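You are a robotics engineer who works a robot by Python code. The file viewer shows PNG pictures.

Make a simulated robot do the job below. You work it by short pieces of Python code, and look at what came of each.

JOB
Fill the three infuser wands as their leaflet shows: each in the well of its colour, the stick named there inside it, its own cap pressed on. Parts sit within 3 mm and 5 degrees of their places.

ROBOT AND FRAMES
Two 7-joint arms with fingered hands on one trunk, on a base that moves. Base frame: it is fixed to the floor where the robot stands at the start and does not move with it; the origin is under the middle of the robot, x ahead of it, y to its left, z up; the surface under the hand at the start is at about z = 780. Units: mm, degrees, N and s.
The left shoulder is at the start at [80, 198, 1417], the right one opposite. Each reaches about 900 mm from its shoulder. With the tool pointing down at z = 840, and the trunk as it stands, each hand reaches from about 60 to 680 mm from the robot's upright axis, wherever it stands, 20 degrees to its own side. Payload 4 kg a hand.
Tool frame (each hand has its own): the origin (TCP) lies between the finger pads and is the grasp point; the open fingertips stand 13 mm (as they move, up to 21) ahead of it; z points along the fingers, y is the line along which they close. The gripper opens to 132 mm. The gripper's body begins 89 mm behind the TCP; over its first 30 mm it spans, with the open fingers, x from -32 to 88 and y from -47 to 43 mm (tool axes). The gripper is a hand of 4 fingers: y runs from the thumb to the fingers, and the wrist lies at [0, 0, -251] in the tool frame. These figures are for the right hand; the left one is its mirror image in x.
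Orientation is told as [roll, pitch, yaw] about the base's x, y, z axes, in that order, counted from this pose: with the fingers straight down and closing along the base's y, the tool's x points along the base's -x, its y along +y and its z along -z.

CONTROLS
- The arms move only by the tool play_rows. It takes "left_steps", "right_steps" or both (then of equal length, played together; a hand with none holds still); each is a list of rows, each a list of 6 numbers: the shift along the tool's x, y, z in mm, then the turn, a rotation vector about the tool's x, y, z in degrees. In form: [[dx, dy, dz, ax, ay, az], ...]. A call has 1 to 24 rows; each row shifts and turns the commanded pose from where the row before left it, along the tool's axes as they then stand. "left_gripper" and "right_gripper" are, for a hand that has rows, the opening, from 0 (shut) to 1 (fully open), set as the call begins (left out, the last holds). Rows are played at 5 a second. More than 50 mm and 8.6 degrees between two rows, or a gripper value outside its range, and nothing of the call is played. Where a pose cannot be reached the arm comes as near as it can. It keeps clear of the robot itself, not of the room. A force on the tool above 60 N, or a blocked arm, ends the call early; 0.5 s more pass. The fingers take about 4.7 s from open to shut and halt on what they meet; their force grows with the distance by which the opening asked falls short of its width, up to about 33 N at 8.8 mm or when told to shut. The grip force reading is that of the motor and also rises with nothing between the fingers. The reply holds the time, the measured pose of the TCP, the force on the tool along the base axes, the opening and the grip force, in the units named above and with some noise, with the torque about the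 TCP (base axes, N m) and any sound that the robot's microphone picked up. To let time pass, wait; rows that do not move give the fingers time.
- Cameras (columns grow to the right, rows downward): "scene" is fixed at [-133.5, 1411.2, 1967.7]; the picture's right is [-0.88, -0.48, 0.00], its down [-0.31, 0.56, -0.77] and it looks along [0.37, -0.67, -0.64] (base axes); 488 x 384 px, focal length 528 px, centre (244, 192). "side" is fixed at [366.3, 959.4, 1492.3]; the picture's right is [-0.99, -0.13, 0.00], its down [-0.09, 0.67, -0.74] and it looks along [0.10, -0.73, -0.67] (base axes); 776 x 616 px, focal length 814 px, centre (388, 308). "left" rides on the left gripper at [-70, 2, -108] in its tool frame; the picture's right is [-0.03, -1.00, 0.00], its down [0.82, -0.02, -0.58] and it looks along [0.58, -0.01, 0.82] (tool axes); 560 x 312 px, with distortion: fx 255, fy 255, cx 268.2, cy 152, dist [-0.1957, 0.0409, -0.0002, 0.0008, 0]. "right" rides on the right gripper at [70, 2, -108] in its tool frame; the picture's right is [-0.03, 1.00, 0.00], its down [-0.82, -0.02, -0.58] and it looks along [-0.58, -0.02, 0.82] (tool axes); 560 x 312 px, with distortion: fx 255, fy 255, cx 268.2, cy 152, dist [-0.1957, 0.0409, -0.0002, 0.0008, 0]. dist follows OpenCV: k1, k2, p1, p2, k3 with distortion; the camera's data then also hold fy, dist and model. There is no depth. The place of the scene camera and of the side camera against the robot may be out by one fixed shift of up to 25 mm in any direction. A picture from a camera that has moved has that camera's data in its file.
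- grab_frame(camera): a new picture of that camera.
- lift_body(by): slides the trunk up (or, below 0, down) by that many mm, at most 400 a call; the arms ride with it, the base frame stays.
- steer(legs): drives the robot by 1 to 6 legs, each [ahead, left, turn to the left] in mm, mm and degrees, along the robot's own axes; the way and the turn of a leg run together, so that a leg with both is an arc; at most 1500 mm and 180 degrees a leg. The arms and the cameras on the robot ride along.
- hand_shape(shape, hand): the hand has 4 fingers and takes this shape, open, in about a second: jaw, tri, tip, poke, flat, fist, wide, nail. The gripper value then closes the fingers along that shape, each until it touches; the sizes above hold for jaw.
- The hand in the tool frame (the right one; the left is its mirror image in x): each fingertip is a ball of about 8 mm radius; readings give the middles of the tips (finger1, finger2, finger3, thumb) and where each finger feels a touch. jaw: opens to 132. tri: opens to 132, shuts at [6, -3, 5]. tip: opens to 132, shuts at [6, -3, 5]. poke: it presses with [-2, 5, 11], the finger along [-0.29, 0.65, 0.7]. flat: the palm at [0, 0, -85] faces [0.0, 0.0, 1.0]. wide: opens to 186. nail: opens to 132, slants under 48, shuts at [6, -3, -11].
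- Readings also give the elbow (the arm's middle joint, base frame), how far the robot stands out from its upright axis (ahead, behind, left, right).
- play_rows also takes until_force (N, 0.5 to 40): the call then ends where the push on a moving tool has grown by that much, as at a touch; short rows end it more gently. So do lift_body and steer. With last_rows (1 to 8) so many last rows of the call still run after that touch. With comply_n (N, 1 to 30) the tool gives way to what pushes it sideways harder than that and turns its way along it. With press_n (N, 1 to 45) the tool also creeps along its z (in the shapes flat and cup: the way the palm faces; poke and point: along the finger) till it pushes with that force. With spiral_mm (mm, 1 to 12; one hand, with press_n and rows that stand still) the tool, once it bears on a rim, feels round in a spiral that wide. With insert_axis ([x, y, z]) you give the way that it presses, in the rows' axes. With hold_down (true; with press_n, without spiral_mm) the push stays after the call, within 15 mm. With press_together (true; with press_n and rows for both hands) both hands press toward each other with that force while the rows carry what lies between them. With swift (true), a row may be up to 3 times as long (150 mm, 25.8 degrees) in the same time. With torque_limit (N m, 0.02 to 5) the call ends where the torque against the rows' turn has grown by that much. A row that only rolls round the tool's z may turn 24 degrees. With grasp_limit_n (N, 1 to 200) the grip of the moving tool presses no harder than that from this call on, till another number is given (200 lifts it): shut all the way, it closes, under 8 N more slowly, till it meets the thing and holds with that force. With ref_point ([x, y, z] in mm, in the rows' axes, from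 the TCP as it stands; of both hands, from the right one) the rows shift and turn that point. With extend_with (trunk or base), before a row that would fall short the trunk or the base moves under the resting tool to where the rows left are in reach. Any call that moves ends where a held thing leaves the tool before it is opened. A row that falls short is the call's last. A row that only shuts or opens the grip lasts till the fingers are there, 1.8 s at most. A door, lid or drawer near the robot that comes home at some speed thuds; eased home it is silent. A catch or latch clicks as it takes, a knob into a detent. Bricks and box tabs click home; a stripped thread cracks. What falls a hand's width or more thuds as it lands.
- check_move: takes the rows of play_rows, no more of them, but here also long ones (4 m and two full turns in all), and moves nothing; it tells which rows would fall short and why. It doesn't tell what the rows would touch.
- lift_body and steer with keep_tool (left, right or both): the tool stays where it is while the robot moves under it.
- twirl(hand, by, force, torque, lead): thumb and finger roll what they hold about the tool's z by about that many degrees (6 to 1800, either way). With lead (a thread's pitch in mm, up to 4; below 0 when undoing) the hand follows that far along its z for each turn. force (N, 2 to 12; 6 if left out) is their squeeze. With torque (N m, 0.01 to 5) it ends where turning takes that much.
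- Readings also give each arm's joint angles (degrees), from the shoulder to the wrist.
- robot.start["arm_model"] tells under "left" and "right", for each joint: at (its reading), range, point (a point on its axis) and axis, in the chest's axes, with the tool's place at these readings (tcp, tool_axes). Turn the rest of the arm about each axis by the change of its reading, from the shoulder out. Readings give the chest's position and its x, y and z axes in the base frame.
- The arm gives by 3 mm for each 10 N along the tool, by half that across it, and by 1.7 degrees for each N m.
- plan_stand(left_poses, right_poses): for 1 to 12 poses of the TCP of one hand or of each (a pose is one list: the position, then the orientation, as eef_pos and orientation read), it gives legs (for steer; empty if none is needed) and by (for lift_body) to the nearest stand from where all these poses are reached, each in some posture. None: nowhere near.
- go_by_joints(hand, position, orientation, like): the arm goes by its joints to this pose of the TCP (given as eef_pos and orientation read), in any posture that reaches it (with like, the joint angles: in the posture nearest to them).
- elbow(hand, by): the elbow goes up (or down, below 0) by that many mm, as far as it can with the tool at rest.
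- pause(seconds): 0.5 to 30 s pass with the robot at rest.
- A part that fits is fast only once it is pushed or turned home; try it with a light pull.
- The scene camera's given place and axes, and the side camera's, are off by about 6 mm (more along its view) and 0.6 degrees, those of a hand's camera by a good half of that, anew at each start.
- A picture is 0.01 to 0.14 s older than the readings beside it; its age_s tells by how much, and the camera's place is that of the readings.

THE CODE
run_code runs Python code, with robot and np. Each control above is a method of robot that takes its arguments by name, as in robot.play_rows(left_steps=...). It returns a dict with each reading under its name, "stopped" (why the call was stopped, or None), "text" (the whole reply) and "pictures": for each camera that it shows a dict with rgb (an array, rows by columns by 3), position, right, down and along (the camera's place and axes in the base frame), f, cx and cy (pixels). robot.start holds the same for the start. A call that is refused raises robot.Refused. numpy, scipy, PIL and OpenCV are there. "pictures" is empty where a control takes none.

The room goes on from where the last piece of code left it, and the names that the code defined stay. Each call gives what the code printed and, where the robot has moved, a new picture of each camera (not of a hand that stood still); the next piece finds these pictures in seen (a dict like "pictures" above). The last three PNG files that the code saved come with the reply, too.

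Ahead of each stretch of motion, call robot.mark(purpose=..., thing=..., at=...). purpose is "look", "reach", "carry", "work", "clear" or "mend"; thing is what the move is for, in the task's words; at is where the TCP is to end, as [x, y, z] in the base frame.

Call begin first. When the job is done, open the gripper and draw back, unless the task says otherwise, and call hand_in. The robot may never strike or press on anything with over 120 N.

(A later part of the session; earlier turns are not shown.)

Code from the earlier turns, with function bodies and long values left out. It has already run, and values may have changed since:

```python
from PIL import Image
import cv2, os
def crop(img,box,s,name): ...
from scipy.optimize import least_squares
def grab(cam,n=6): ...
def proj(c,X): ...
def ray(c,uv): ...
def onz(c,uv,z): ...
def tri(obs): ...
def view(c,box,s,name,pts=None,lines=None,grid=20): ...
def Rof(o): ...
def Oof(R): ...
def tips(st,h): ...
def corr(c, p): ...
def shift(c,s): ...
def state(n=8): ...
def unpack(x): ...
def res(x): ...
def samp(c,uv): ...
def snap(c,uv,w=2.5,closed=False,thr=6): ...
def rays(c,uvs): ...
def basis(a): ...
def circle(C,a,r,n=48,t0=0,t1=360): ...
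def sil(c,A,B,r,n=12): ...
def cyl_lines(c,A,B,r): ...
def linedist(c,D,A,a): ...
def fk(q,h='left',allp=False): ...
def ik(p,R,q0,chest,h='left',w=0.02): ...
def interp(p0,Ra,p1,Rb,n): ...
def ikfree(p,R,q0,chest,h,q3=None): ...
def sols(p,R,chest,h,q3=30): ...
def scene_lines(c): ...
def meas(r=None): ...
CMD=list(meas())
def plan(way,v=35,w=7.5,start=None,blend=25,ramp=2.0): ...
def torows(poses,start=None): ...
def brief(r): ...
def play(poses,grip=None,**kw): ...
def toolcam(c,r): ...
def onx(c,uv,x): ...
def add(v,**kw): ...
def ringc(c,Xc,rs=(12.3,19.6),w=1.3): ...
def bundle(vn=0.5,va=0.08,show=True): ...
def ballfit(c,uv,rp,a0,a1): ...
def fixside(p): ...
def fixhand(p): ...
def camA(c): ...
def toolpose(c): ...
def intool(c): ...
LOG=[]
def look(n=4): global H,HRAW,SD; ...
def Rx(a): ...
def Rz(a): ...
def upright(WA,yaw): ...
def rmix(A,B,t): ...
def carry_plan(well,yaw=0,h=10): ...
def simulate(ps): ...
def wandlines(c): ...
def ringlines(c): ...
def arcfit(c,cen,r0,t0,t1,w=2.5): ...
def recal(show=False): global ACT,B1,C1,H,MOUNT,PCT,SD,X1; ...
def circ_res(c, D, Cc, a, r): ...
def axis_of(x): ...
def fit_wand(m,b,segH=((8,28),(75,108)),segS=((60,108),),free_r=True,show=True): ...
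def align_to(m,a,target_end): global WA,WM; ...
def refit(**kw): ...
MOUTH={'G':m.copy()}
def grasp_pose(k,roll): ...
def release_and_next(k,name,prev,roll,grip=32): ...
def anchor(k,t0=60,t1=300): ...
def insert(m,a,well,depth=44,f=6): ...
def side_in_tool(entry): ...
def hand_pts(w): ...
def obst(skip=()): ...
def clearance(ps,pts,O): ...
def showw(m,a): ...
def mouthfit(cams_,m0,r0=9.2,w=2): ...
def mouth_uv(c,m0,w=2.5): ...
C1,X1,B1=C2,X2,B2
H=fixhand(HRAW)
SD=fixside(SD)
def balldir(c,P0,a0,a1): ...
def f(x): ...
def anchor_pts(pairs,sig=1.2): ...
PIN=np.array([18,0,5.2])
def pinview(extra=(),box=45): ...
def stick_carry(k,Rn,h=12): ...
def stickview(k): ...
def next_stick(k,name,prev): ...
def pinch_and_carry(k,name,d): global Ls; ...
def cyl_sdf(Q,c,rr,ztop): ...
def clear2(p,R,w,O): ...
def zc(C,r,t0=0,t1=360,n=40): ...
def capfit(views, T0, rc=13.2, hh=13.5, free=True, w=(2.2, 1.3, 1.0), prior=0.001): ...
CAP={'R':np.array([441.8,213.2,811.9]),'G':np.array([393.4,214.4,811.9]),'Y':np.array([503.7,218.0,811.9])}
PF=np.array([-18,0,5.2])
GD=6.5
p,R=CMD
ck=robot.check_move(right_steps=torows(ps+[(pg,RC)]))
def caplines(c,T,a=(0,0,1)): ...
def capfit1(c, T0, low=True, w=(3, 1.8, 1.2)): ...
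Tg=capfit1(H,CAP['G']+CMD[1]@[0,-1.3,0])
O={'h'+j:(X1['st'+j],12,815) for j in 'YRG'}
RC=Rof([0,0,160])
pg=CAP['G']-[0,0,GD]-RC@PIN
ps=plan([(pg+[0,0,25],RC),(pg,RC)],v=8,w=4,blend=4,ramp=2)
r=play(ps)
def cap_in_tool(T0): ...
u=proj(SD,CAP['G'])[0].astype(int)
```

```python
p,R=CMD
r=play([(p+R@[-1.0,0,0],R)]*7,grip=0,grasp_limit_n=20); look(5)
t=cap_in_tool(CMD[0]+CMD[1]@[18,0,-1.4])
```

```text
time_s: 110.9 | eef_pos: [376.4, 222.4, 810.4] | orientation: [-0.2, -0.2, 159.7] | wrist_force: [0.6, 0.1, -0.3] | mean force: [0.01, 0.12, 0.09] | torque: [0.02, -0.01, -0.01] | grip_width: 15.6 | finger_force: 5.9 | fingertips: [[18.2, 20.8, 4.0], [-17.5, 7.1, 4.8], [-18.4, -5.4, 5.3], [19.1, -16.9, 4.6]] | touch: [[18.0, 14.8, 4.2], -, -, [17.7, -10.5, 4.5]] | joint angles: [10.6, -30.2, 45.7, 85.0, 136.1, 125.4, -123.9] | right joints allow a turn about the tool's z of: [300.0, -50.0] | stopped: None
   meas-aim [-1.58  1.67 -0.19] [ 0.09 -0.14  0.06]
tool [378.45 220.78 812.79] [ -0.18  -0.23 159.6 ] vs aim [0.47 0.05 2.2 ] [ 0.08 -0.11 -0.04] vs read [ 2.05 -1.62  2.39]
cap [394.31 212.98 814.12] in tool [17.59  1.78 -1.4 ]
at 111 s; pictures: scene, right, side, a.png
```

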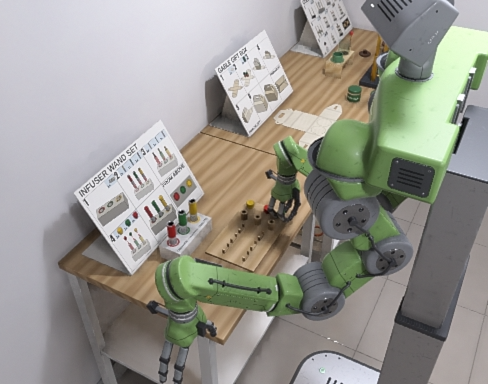

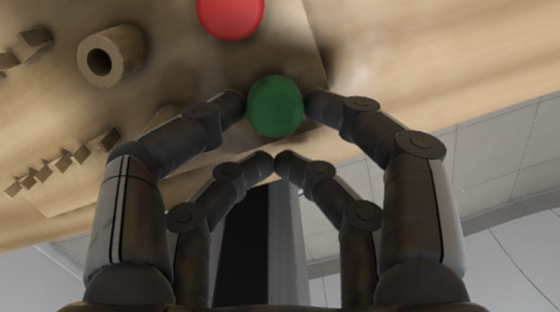

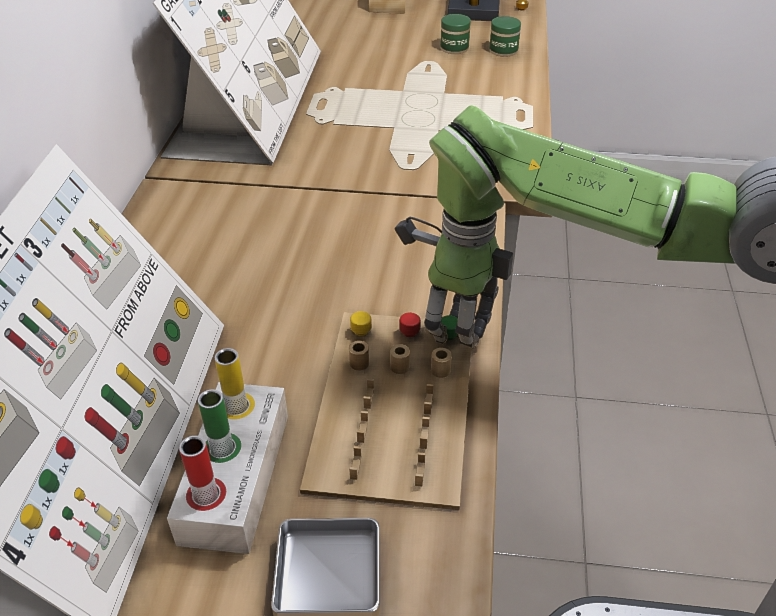

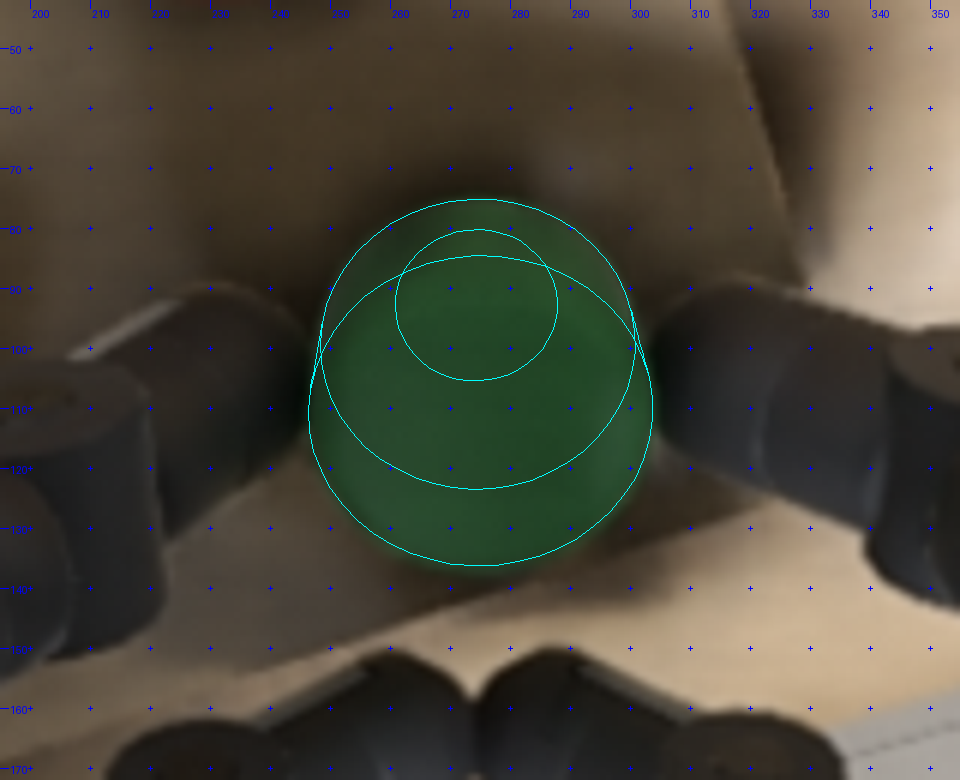

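```python
CMD[0]=np.array([376.4,220.8,810.8])
def cap_carry(k,t,Rn,h=8):
    p,R=CMD; pe=MOUTH[k]+[0,0,h+23.6]-Rn@t
    return plan([(p+[0,0,55],R),(pe+[-70,-70,14],Rn),(pe+[0,0,10],Rn),(pe,Rn)],v=28,w=6,blend=[22,50,8],ramp=3)
RW=Rof([0,0,155])
ps=cap_carry('G',t,RW); pts=np.vstack([hand_pts(24),[np.r_[t+[0,0,14],13]]])
print(len(ps),clearance(ps,pts,obst(['stY','stG','stR'])))
ck=robot.check_move(right_steps=torows(ps)); print(ck['text'])
SDfree=SD
for k in 'RGY': MOUTH[k]=mouthfit([SD],X1['w'+k]+[0,0,75.7])[:3]; print(k,MOUTH[k])
def capview(k,T,a=(0,0,1)):
    for c,nm,sc,mg in [(H,'a.png',7,[50,30]),(SD,'b.png',11,[30,22])]:
        L=caplines(c,T,a)+[proj(c,circle(MOUTH[k],[0,0,1],rr)) for rr in (9.2,12)]
        al=np.vstack(L); lo=(al.min(0)-mg).astype(int); hi=(al.max(0)+mg).astype(int)
        if c is H: lo[1]-=15
        view(c,(*lo,*hi),sc,nm,lines=L+[proj(c,zc(X1['w'+k],19.7))],grid=10)
if 'every row' in ck['text']:
    robot.mark(purpose='carry',thing='green cap',at=(MOUTH['G']+[0,0,14]-RW@t).round(0).tolist())
    r=play(ps); look(8); capview('G',CMD[0]+CMD[1]@t)
```

```text
17 {'hY': (66.8, 6), 'wY': (28.9, 13), 'hR': (31.2, 0), 'wR': (25.6, 16), 'hG': (11.1, 0), 'wG': (-0.5, 16), 'board': (0.6, 0)}
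every row is in reach
right fingertips at the last pose, as now bent (base frame): [[606.0, 436.0, 932.0], [579.0, 464.0, 930.0], [585.0, 475.0, 930.0], [623.0, 470.0, 931.0]]
R [613.96 509.6  906.9 ]
G [614.24 450.98 906.89]
Y [614.22 393.23 906.89]
time_s: 114.8 | eef_pos: [597.9, 463.4, 935.4] | orientation: [0.0, 0.1, 155.4] | wrist_force: [-0.3, -0.2, 0.2] | torque: [-0.02, 0.01, 0.0] | grip_width: 13.3 | finger_force: 19.9 | fingertips: [[18.1, 19.5, 3.7], [-17.6, 6.2, 4.6], [-17.6, -4.4, 5.2], [19.2, -16.2, 4.1]] | touch: [[18.3, 14.6, 3.6], -, -, [17.5, -10.7, 4.6]] | joint angles: [-19.6, 29.5, 30.0, 46.4, 130.4, 133.9, -94.8] | right joints allow a turn about the tool's z of: [270.0, -80.0] | stopped: None
   meas-aim [-1.23  3.33 -1.69] [-0.04 -0.09  0.4 ]
tool [598.62 462.15 935.27] [ -0.02   0.03 155.26] vs aim [-0.51  2.08 -1.82] [ 0.   -0.04  0.26] vs read [ 0.72 -1.25 -0.13]
at 115 s; pictures: scene, right, side, a.png, b.png
```

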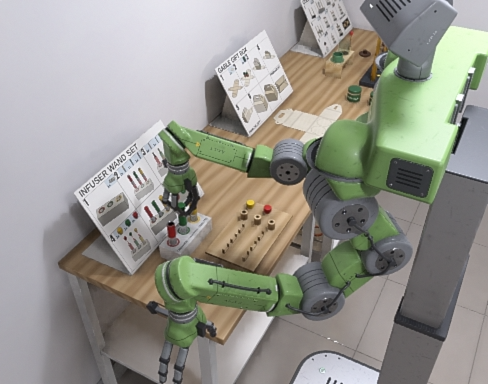

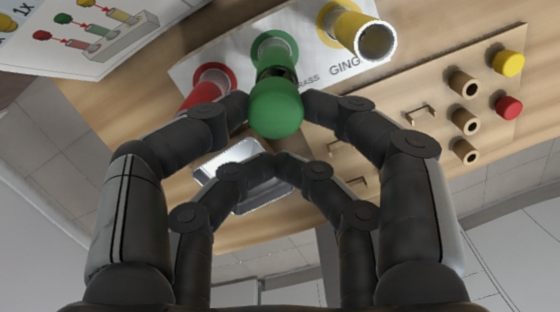

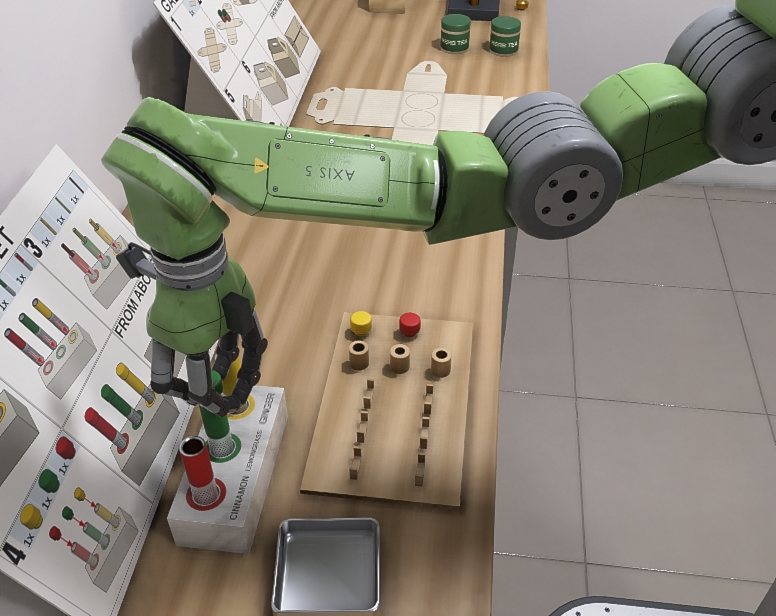

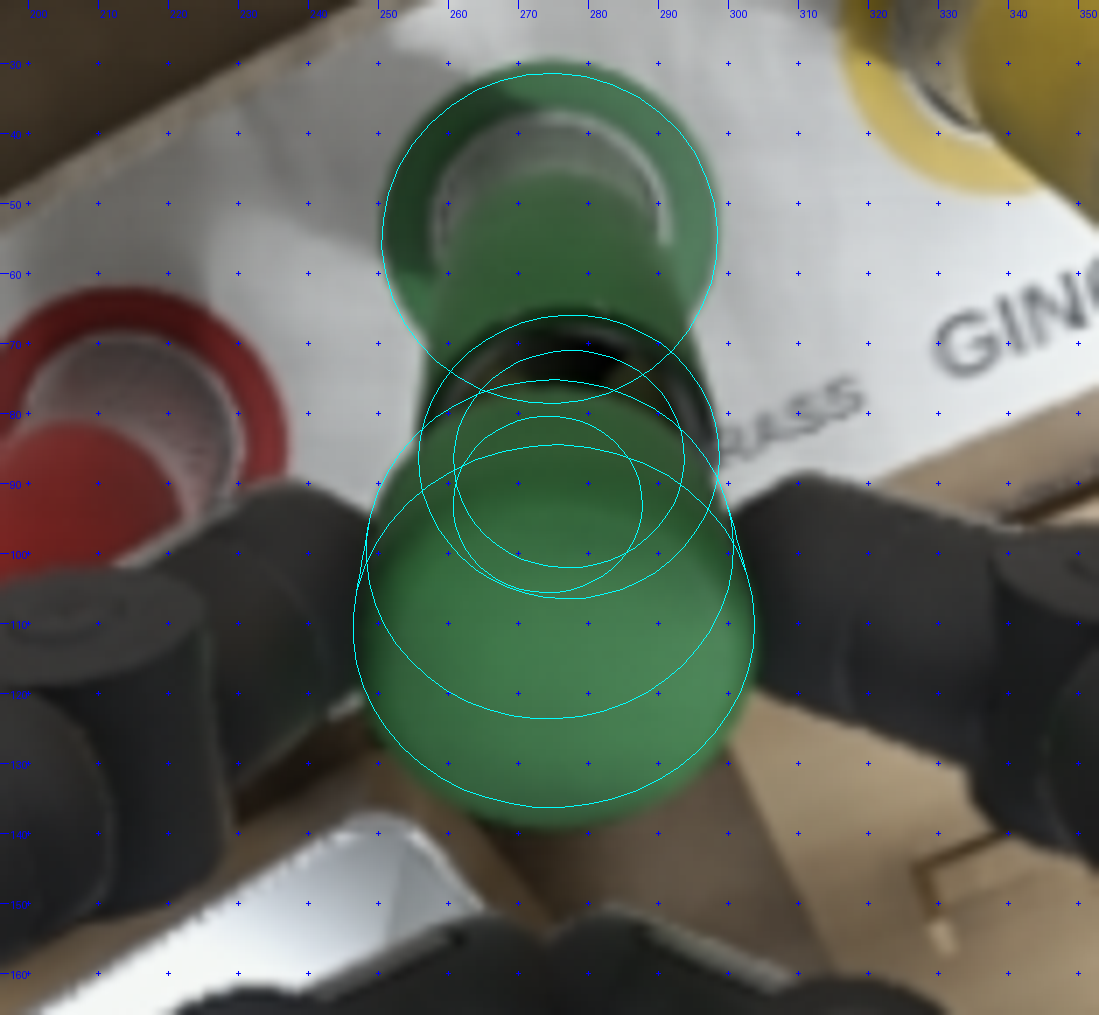

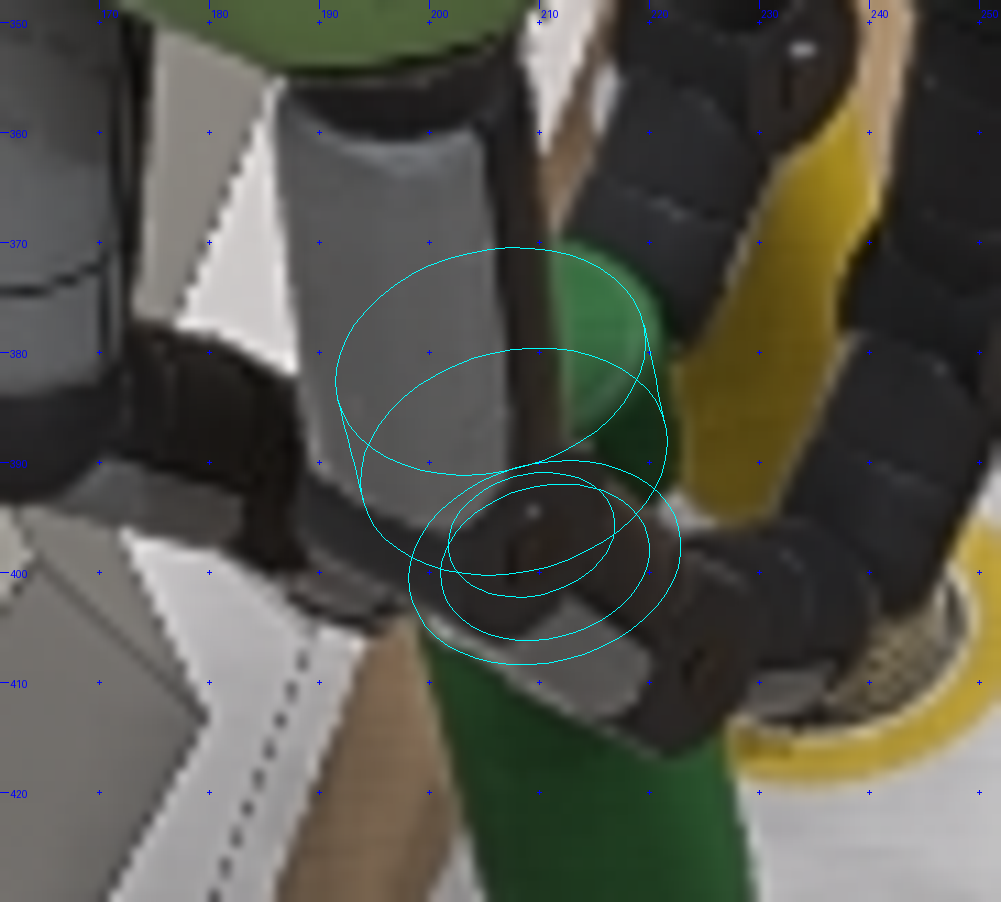

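```python
def anchor_arcs(arcs,sig=1.3,show=None):
    # arcs: (centre, radius, a0, a1) with angles counted from the direction toward the camera
    p0=H['position'].copy(); d=np.zeros(3)
    for w in (3,1.5,1.2):
        H['position']=p0+d; oc=[];allp=[]
        for Cc,rr,a0,a1 in arcs:
            v=p0-Cc; az=np.degrees(np.arctan2(v[1],v[0]))
            p=snap(H,proj(H,zc(Cc,rr,az+a0,az+a1,max(8,int((a1-a0)/8)))),w); allp+=list(p)
            if len(p): oc.append((rays(H,p),Cc,rr))
        def f(d):
            H['position']=p0+d; return np.concatenate([circ_res(H,D,Cc,[0,0,1],rr) for D,Cc,rr in oc]+[d/sig*.4])
        s=least_squares(f,d,loss='soft_l1',f_scale=.25); d=s.x
    H['position']=p0+d; CMD[:]=toolpose(H); print('anchor',d,'med',np.median(np.abs(s.fun)),'tool',CMD[0])
    if show: view(H,(150,0,430,160),5,show,pts=allp,lines=[proj(H,zc(Cc,rr)) for Cc,rr,a0,a1 in arcs],grid=0)
anchor_arcs([(X1['wG'],19.7,-115,115),(X1['wR'],19.7,-100,100),(X1['wY'],19.7,-100,100),(MOUTH['Y'],9.2,-180,175)],show='c.png')
def enh(c,box,s,name,gain=2.2,**kw):
    d=dict(c); d['rgb']=np.clip(c['rgb'].astype(float)*gain,0,255).astype(np.uint8); view(d,box,s,name,**kw)
enh(H,(235,55,315,150),12,'a.png',grid=10)
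enh(SD,(185,360,235,415),16,'b.png',grid=5)
```

```text
anchor [-1.07  0.58  0.32] med 0.09868328752948365 tool [597.55 462.72 935.59]
at 115 s; pictures: c.png, a.png, b.png
```

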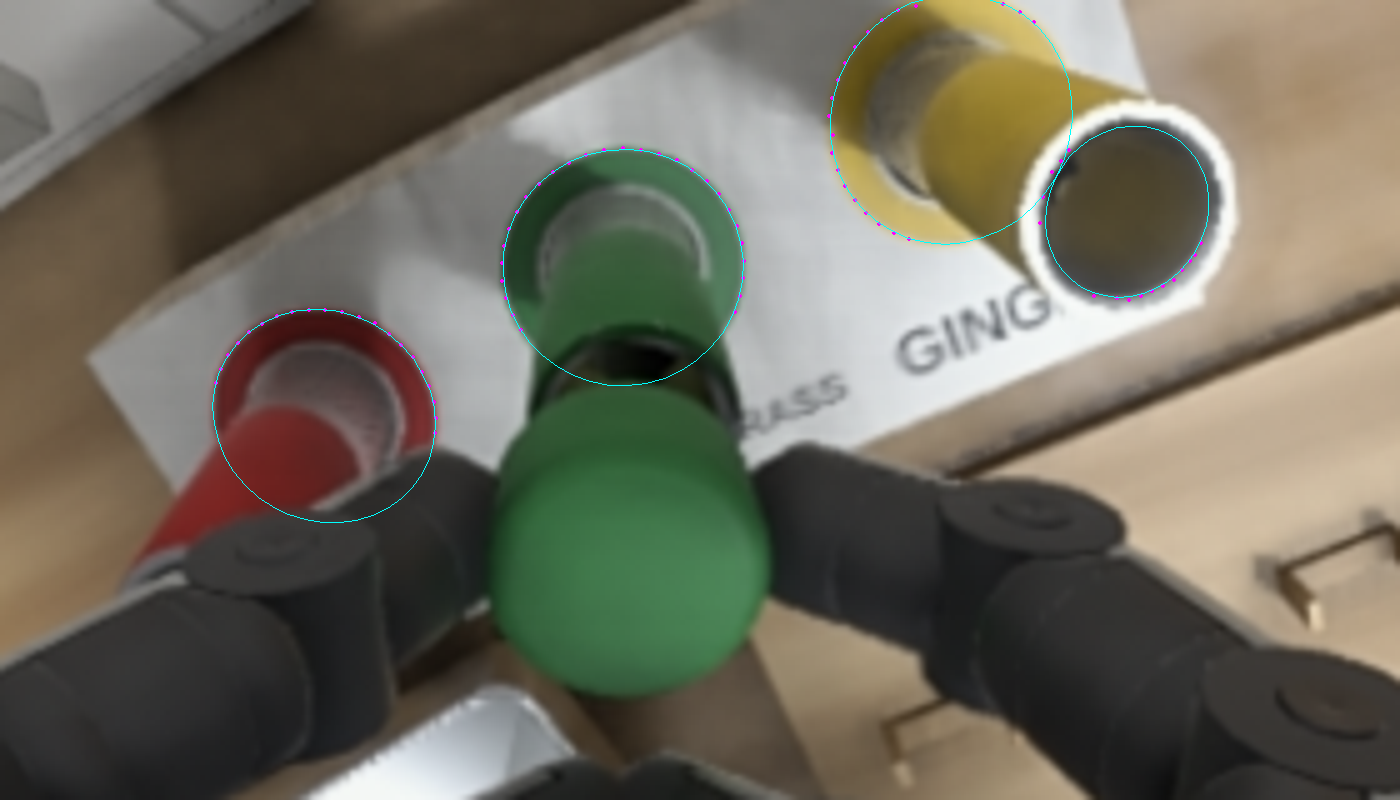

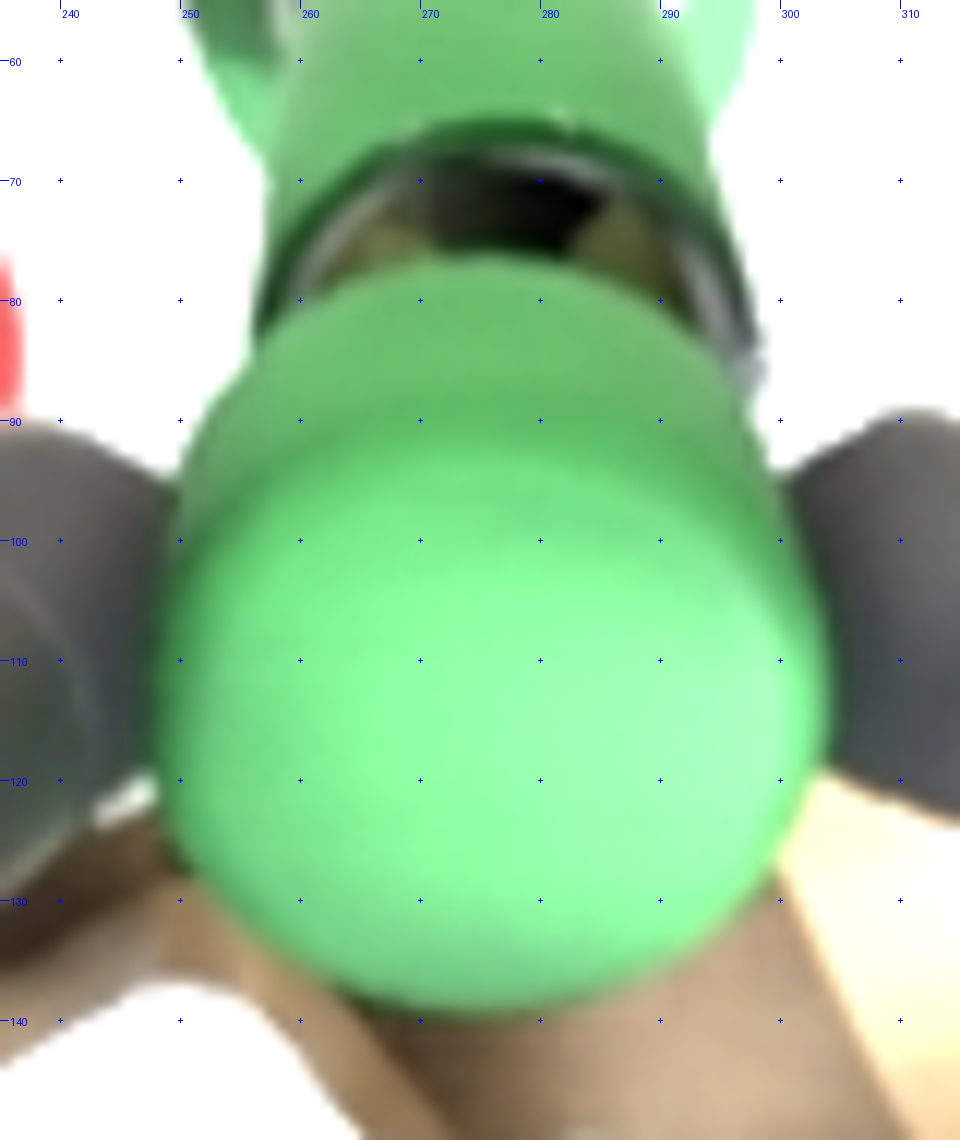

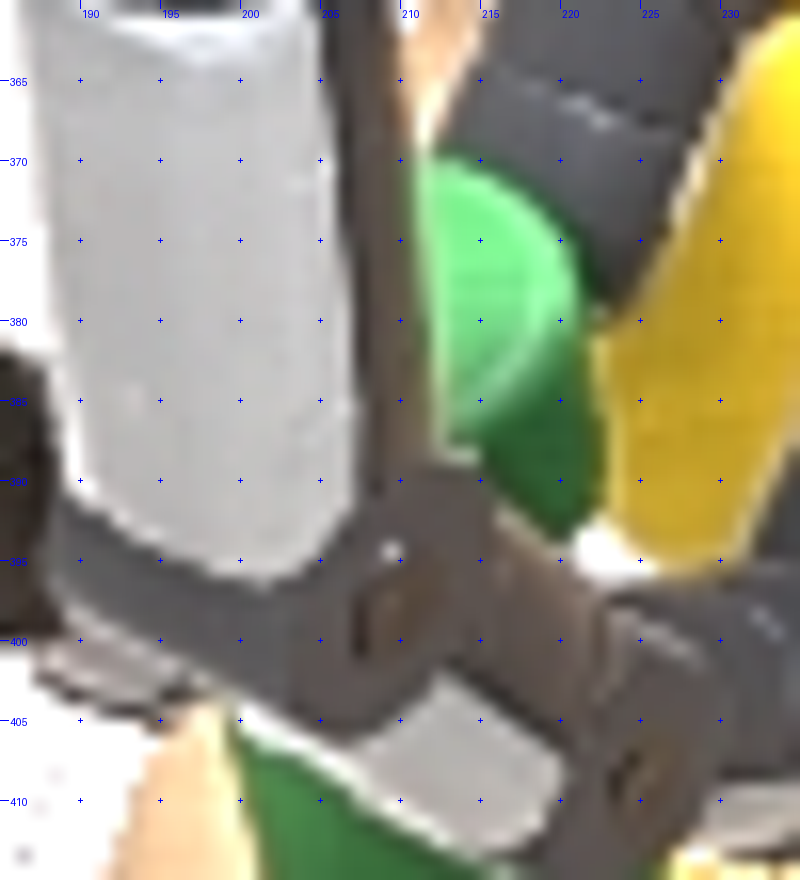

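```python
def arc3(Cc,a,rr,c,a0,a1,n=20):
    v=c['position']-Cc; v=v-a*(v@a); v/=np.linalg.norm(v); e=np.cross(a,v); t=np.radians(np.linspace(a0,a1,n))
    return Cc+rr*(np.cos(t)[:,None]*v+np.sin(t)[:,None]*e)
def capfit_t(views,T0,rc=13.3,hh=13.8,zs=0.3,ts=0.02,ws=(3.5,1.8,1.2)):
    x=np.r_[T0,0,0]
    for w in ws:
        a=axis_of(np.radians(x[3:])); oc=[]
        for c,arcs in views:
            for dz,a0,a1 in arcs:
                dz=hh if dz else .6
                p=snap(c,proj(c,arc3(x[:3]-a*dz,a,rc,c,a0,a1)),w if 'dist' in c else min(w,2),thr=4)
                if len(p): oc.append((c,rays(c,p),dz))
        def f(x):
            a=axis_of(np.radians(x[3:])); return np.concatenate([circ_res(c,D,x[:3]-a*dz,a,rc) for c,D,dz in oc]+[[(x[2]-T0[2])*zs],x[3:]*ts])
        s=least_squares(f,x,loss='soft_l1',f_scale=.15); x=s.x
    print('top',x[:3],'tilt',x[3:],'med',np.median(np.abs(s.fun)).round(3)); return x[:3],axis_of(np.radians(x[3:]))
HA=[(0,105,255),(1,-70,70)]
for e in LOG[-3:-1]:
    h=fixhand(e[0]); p,R=toolpose(h); T,a=capfit_t([(h,HA)],p+R@[17.4,0.8,-1.4]); print('   tool',R.T@(T-p),np.degrees(R.T@a)[:2])
p,R=CMD
T,a=capfit_t([(H,HA)],p+R@[17.2,1.8,-2.3]); print('   tool',R.T@(T-p),np.degrees(R.T@a)[:2])
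T,a=capfit_t([(H,HA),(SD,[(0,95,155)])],p+R@[17.2,1.8,-2.3]); print('   tool',R.T@(T-p),np.degrees(R.T@a)[:2])
Q=np.array([onz(H,u,906.9) for u in [(277,64.8),(266,68),(259.3,75),(256.3,82),(288,67.8),(295,74.5),(297.8,81)]])[:,:2]
s=least_squares(lambda x:np.linalg.norm(Q-x,axis=1)-12,MOUTH['G'][:2]); print('mouth',s.x,s.fun,MOUTH['G'],'plug tip',T-23.6*a)
capview('G',T,a)
```

```text
top [395.99 214.24 812.9 ] tilt [ 2.98 -0.7 ] med 0.06
   tool [18.13 -0.19 -2.42] [ 2.73 -0.44]
top [394.92 212.55 815.74] tilt [ 0.09 -1.23] med 0.041
   tool [18.3   1.96 -3.04] [0.29 0.94]
top [613.39 453.54 939.55] tilt [ 2.46 -0.54] med 0.093
   tool [18.23  1.71 -3.96] [ 2.49 -0.56]
top [612.26 453.79 938.62] tilt [-2.12  0.05] med 0.096
   tool [17.1   1.96 -3.02] [-1.91  0.83]
mouth [613.56 451.47] [ 0.19  0.1  -0.21 -0.17  0.01 -0.15 -0.17] [614.24 450.98 906.89] plug tip [613.13 453.77 915.03]
at 115 s; pictures: a.png, b.png
```

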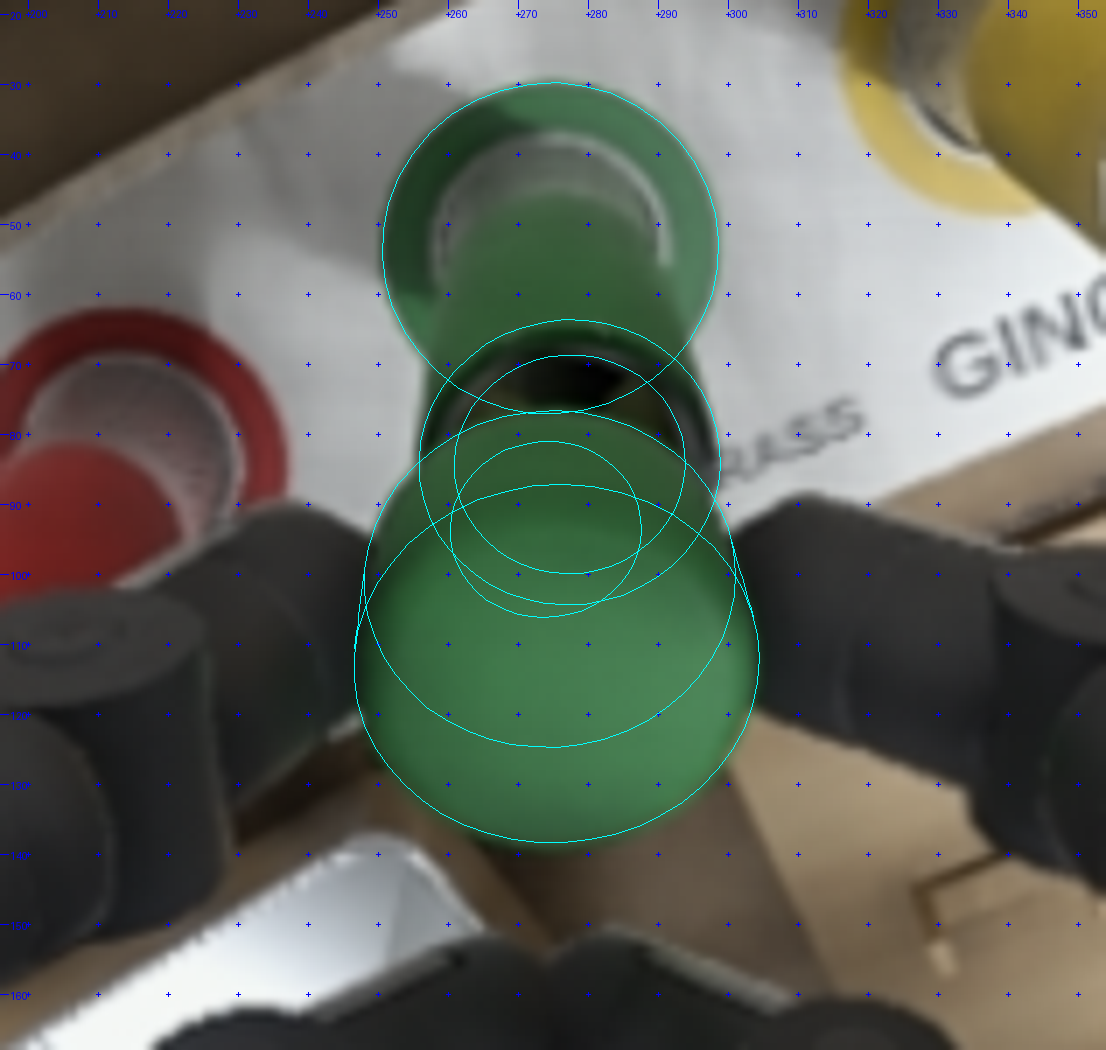

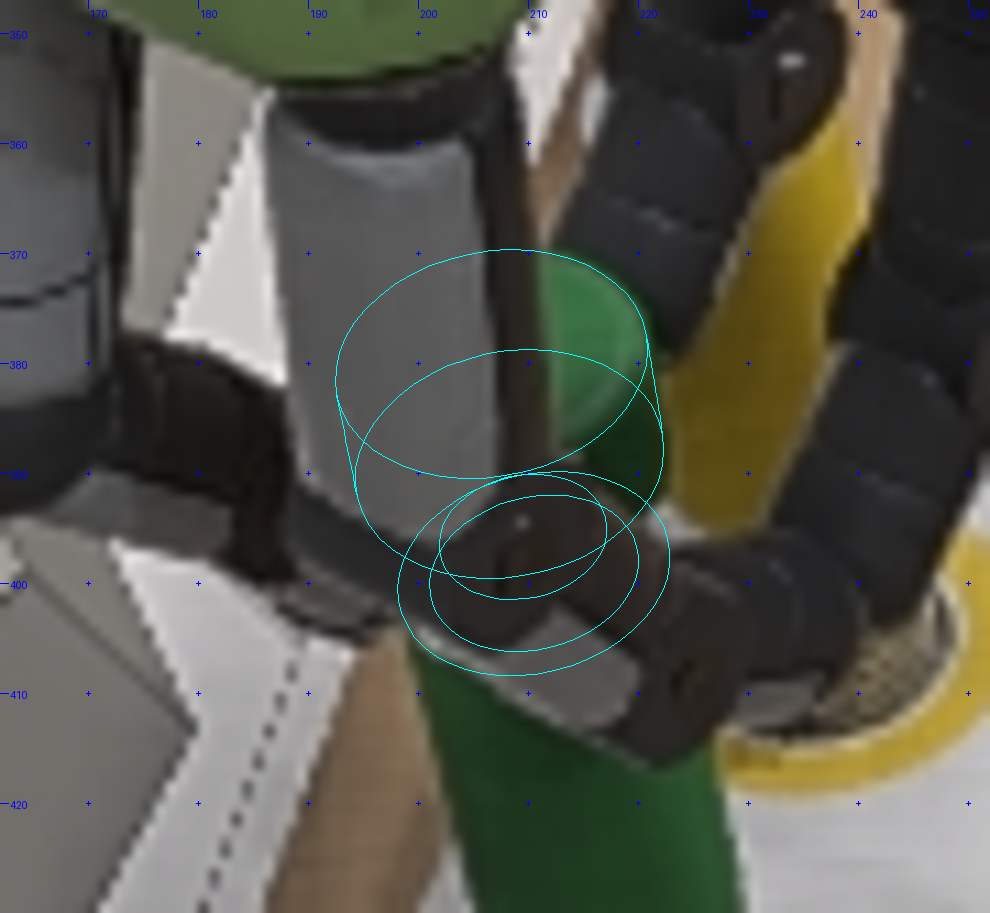

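```python
p,R=CMD; TT=R.T@(T-p); d=np.array([1.0,-2.4,0])
r=play(plan([(p+d+[0,0,-4],R),(p+d+[0,0,-25],R)],v=2.2,blend=1,ramp=1),until_force=15); look(8)
anchor_arcs([(X1['wG'],19.7,-115,115),(X1['wR'],19.7,-100,100),(X1['wY'],19.7,-100,100)])
print('top if no slip',CMD[0]+CMD[1]@TT)
capview('G',MOUTH['G']+[-0.4,0.3,13.8])
```

```text
time_s: 117.5 | eef_pos: [601.2, 460.5, 917.2] | orientation: [-0.2, 0.7, 155.4] | wrist_force: [-2.0, -0.2, 10.1] | torque: [-0.16, -0.11, -0.01] | grip_width: 13.9 | finger_force: 19.6 | fingertips: [[18.1, 19.5, 3.7], [-17.6, 6.2, 4.6], [-17.6, -4.4, 5.2], [18.4, -15.3, 4.7]] | touch: [[17.2, 15.2, 4.1], -, -, [17.7, -11.0, 3.5]] | joint angles: [-19.4, 30.3, 26.7, 46.6, 133.3, 129.1, -92.0] | right joints allow a turn about the tool's z of: [260.0, -80.0] | heard: snap | stopped: None
   meas-aim [2.65 0.18 6.61] [-0.11 -0.68  0.14]
tool [602.3  460.01 919.15] [ -0.26   0.63 155.34] vs aim [ 3.75 -0.31  8.57] [-0.03 -0.65  0.08] vs read [ 1.1  -0.49  1.95]
anchor [-2.29  0.02 -0.54] med 0.08216145290615709 tool [600.01 460.03 918.61]
top if no slip [614.7  451.12 921.81]
at 118 s; pictures: scene, right, side, a.png, b.png
```

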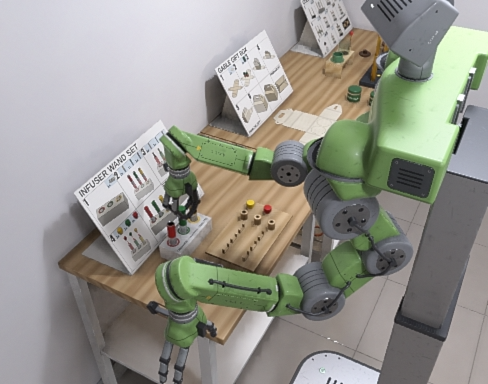

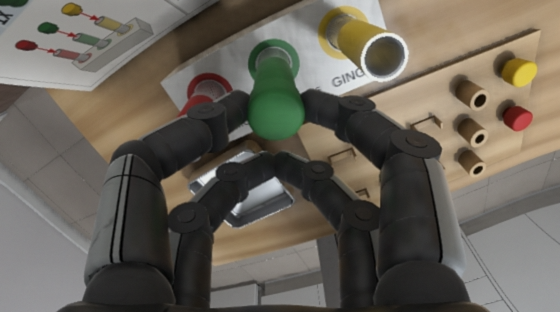

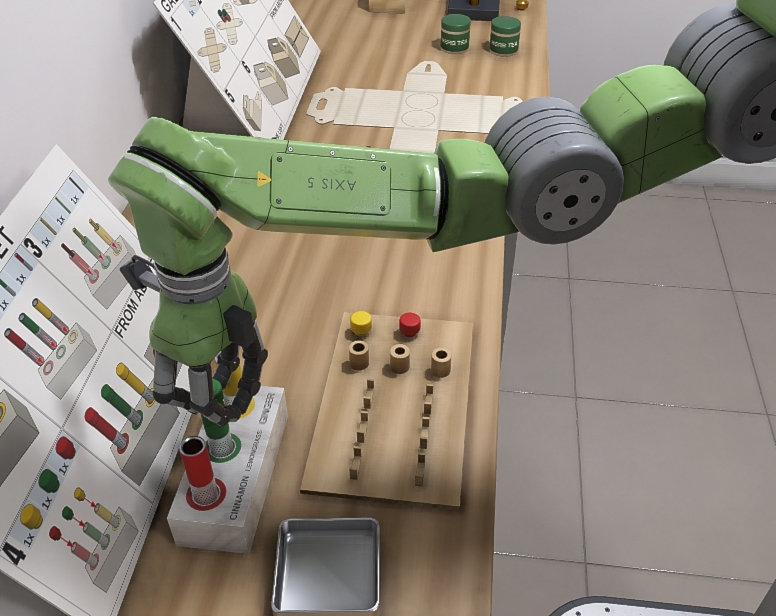

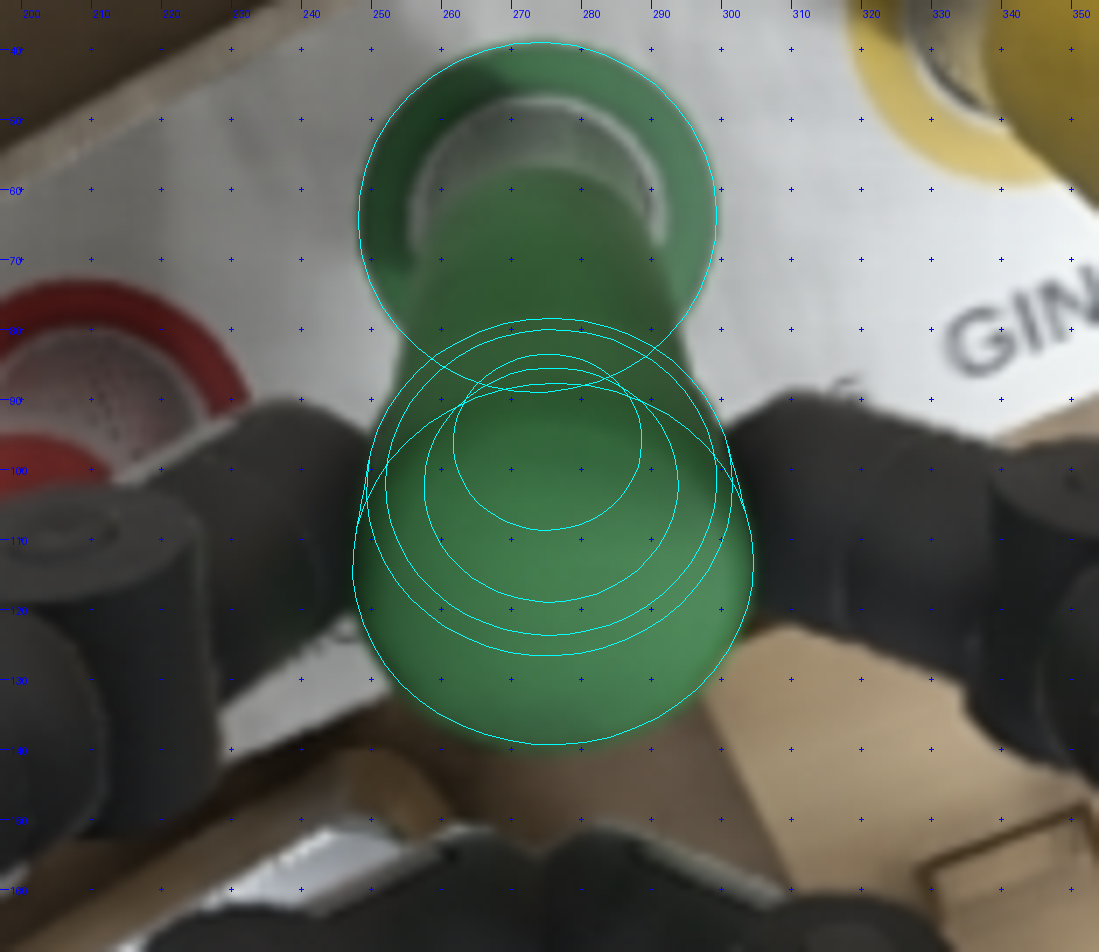

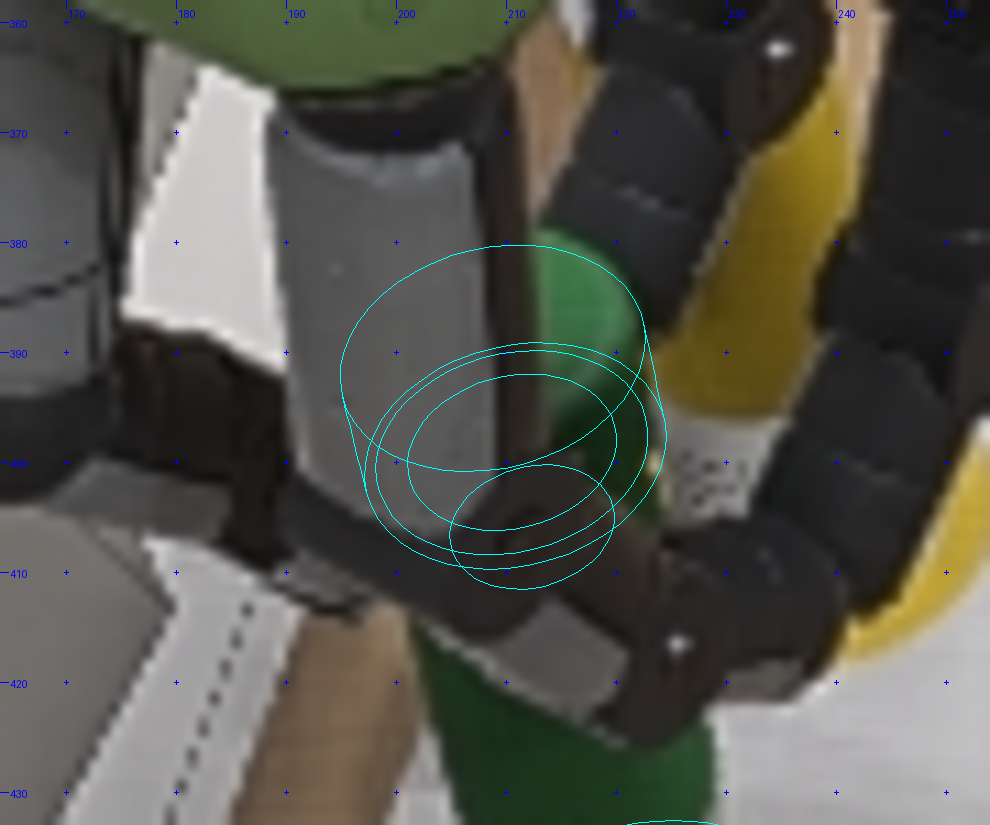

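```python
SDa=SD; p,R=CMD
r=play([(p+[0,0,-2],R),(p+[0,0,-4],R)]); SDb=fixside(grab('side',8))
robot.mark(purpose='work',thing='green cap',at=(p+[0,0,4]).round(0).tolist())
q=CMD[0]
r=play([(q+[0,0,s],R) for s in (4,8,12,14,16)]); look(8); SDc=SD
def strip(cs_,box,s,name):
    ims=[]
    for i,c in enumerate(cs_):
        view(c,box,s,'t.png',grid=10); ims.append(Image.open('t.png').copy())
    os.remove('t.png')
    o=Image.new('RGB',(sum(i.width for i in ims),ims[0].height))
    for j,i in enumerate(ims): o.paste(i,(j*i.width,0))
    o.save(name)
strip([SDa,SDb,SDc],(195,365,245,470),9,'a.png')
```

```text
time_s: 118.2 | eef_pos: [602.0, 461.7, 914.4] | orientation: [-0.3, 1.1, 155.1] | wrist_force: [-2.3, -1.0, 16.5] | torque: [-0.22, -0.19, -0.04] | grip_width: 14.1 | finger_force: 20.2 | fingertips: [[18.1, 19.5, 3.7], [-17.6, 6.2, 4.6], [-17.6, -4.4, 5.2], [18.4, -15.3, 4.7]] | touch: [[17.9, 15.2, 3.0], -, -, [17.9, -10.9, 3.4]] | joint angles: [-19.4, 30.4, 26.2, 46.7, 133.6, 128.4, -91.4] | right joints allow a turn about the tool's z of: [260.0, -90.0] | stopped: None
   meas-aim [ 1.99  1.67 -0.21] [-0.16 -0.44 -0.24]
time_s: 119.4 | eef_pos: [600.2, 460.5, 921.1] | orientation: [-0.1, 0.2, 155.3] | wrist_force: [0.3, -0.1, -0.5] | torque: [0.0, 0.02, -0.01] | grip_width: 14.0 | finger_force: 19.9 | fingertips: [[18.1, 19.5, 3.7], [-17.6, 6.2, 4.6], [-17.6, -4.4, 5.2], [18.9, -16.0, 4.4]] | touch: [[18.3, 15.1, 4.2], -, -, [18.0, -11.1, 4.5]] | joint angles: [-19.3, 29.8, 28.0, 46.5, 132.3, 131.0, -93.2] | right joints allow a turn about the tool's z of: [270.0, -80.0] | stopped: None
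   meas-aim [ 0.19  0.47 -9.51] [ 0.03  0.46 -0.04]
tool [600.53 458.74 922.33] [ -0.     0.23 155.28] vs aim [ 0.52 -1.29 -8.28] [-0.07  0.48 -0.06] vs read [ 0.33 -1.76  1.23]
at 119 s; pictures: scene, right, side, a.png
```

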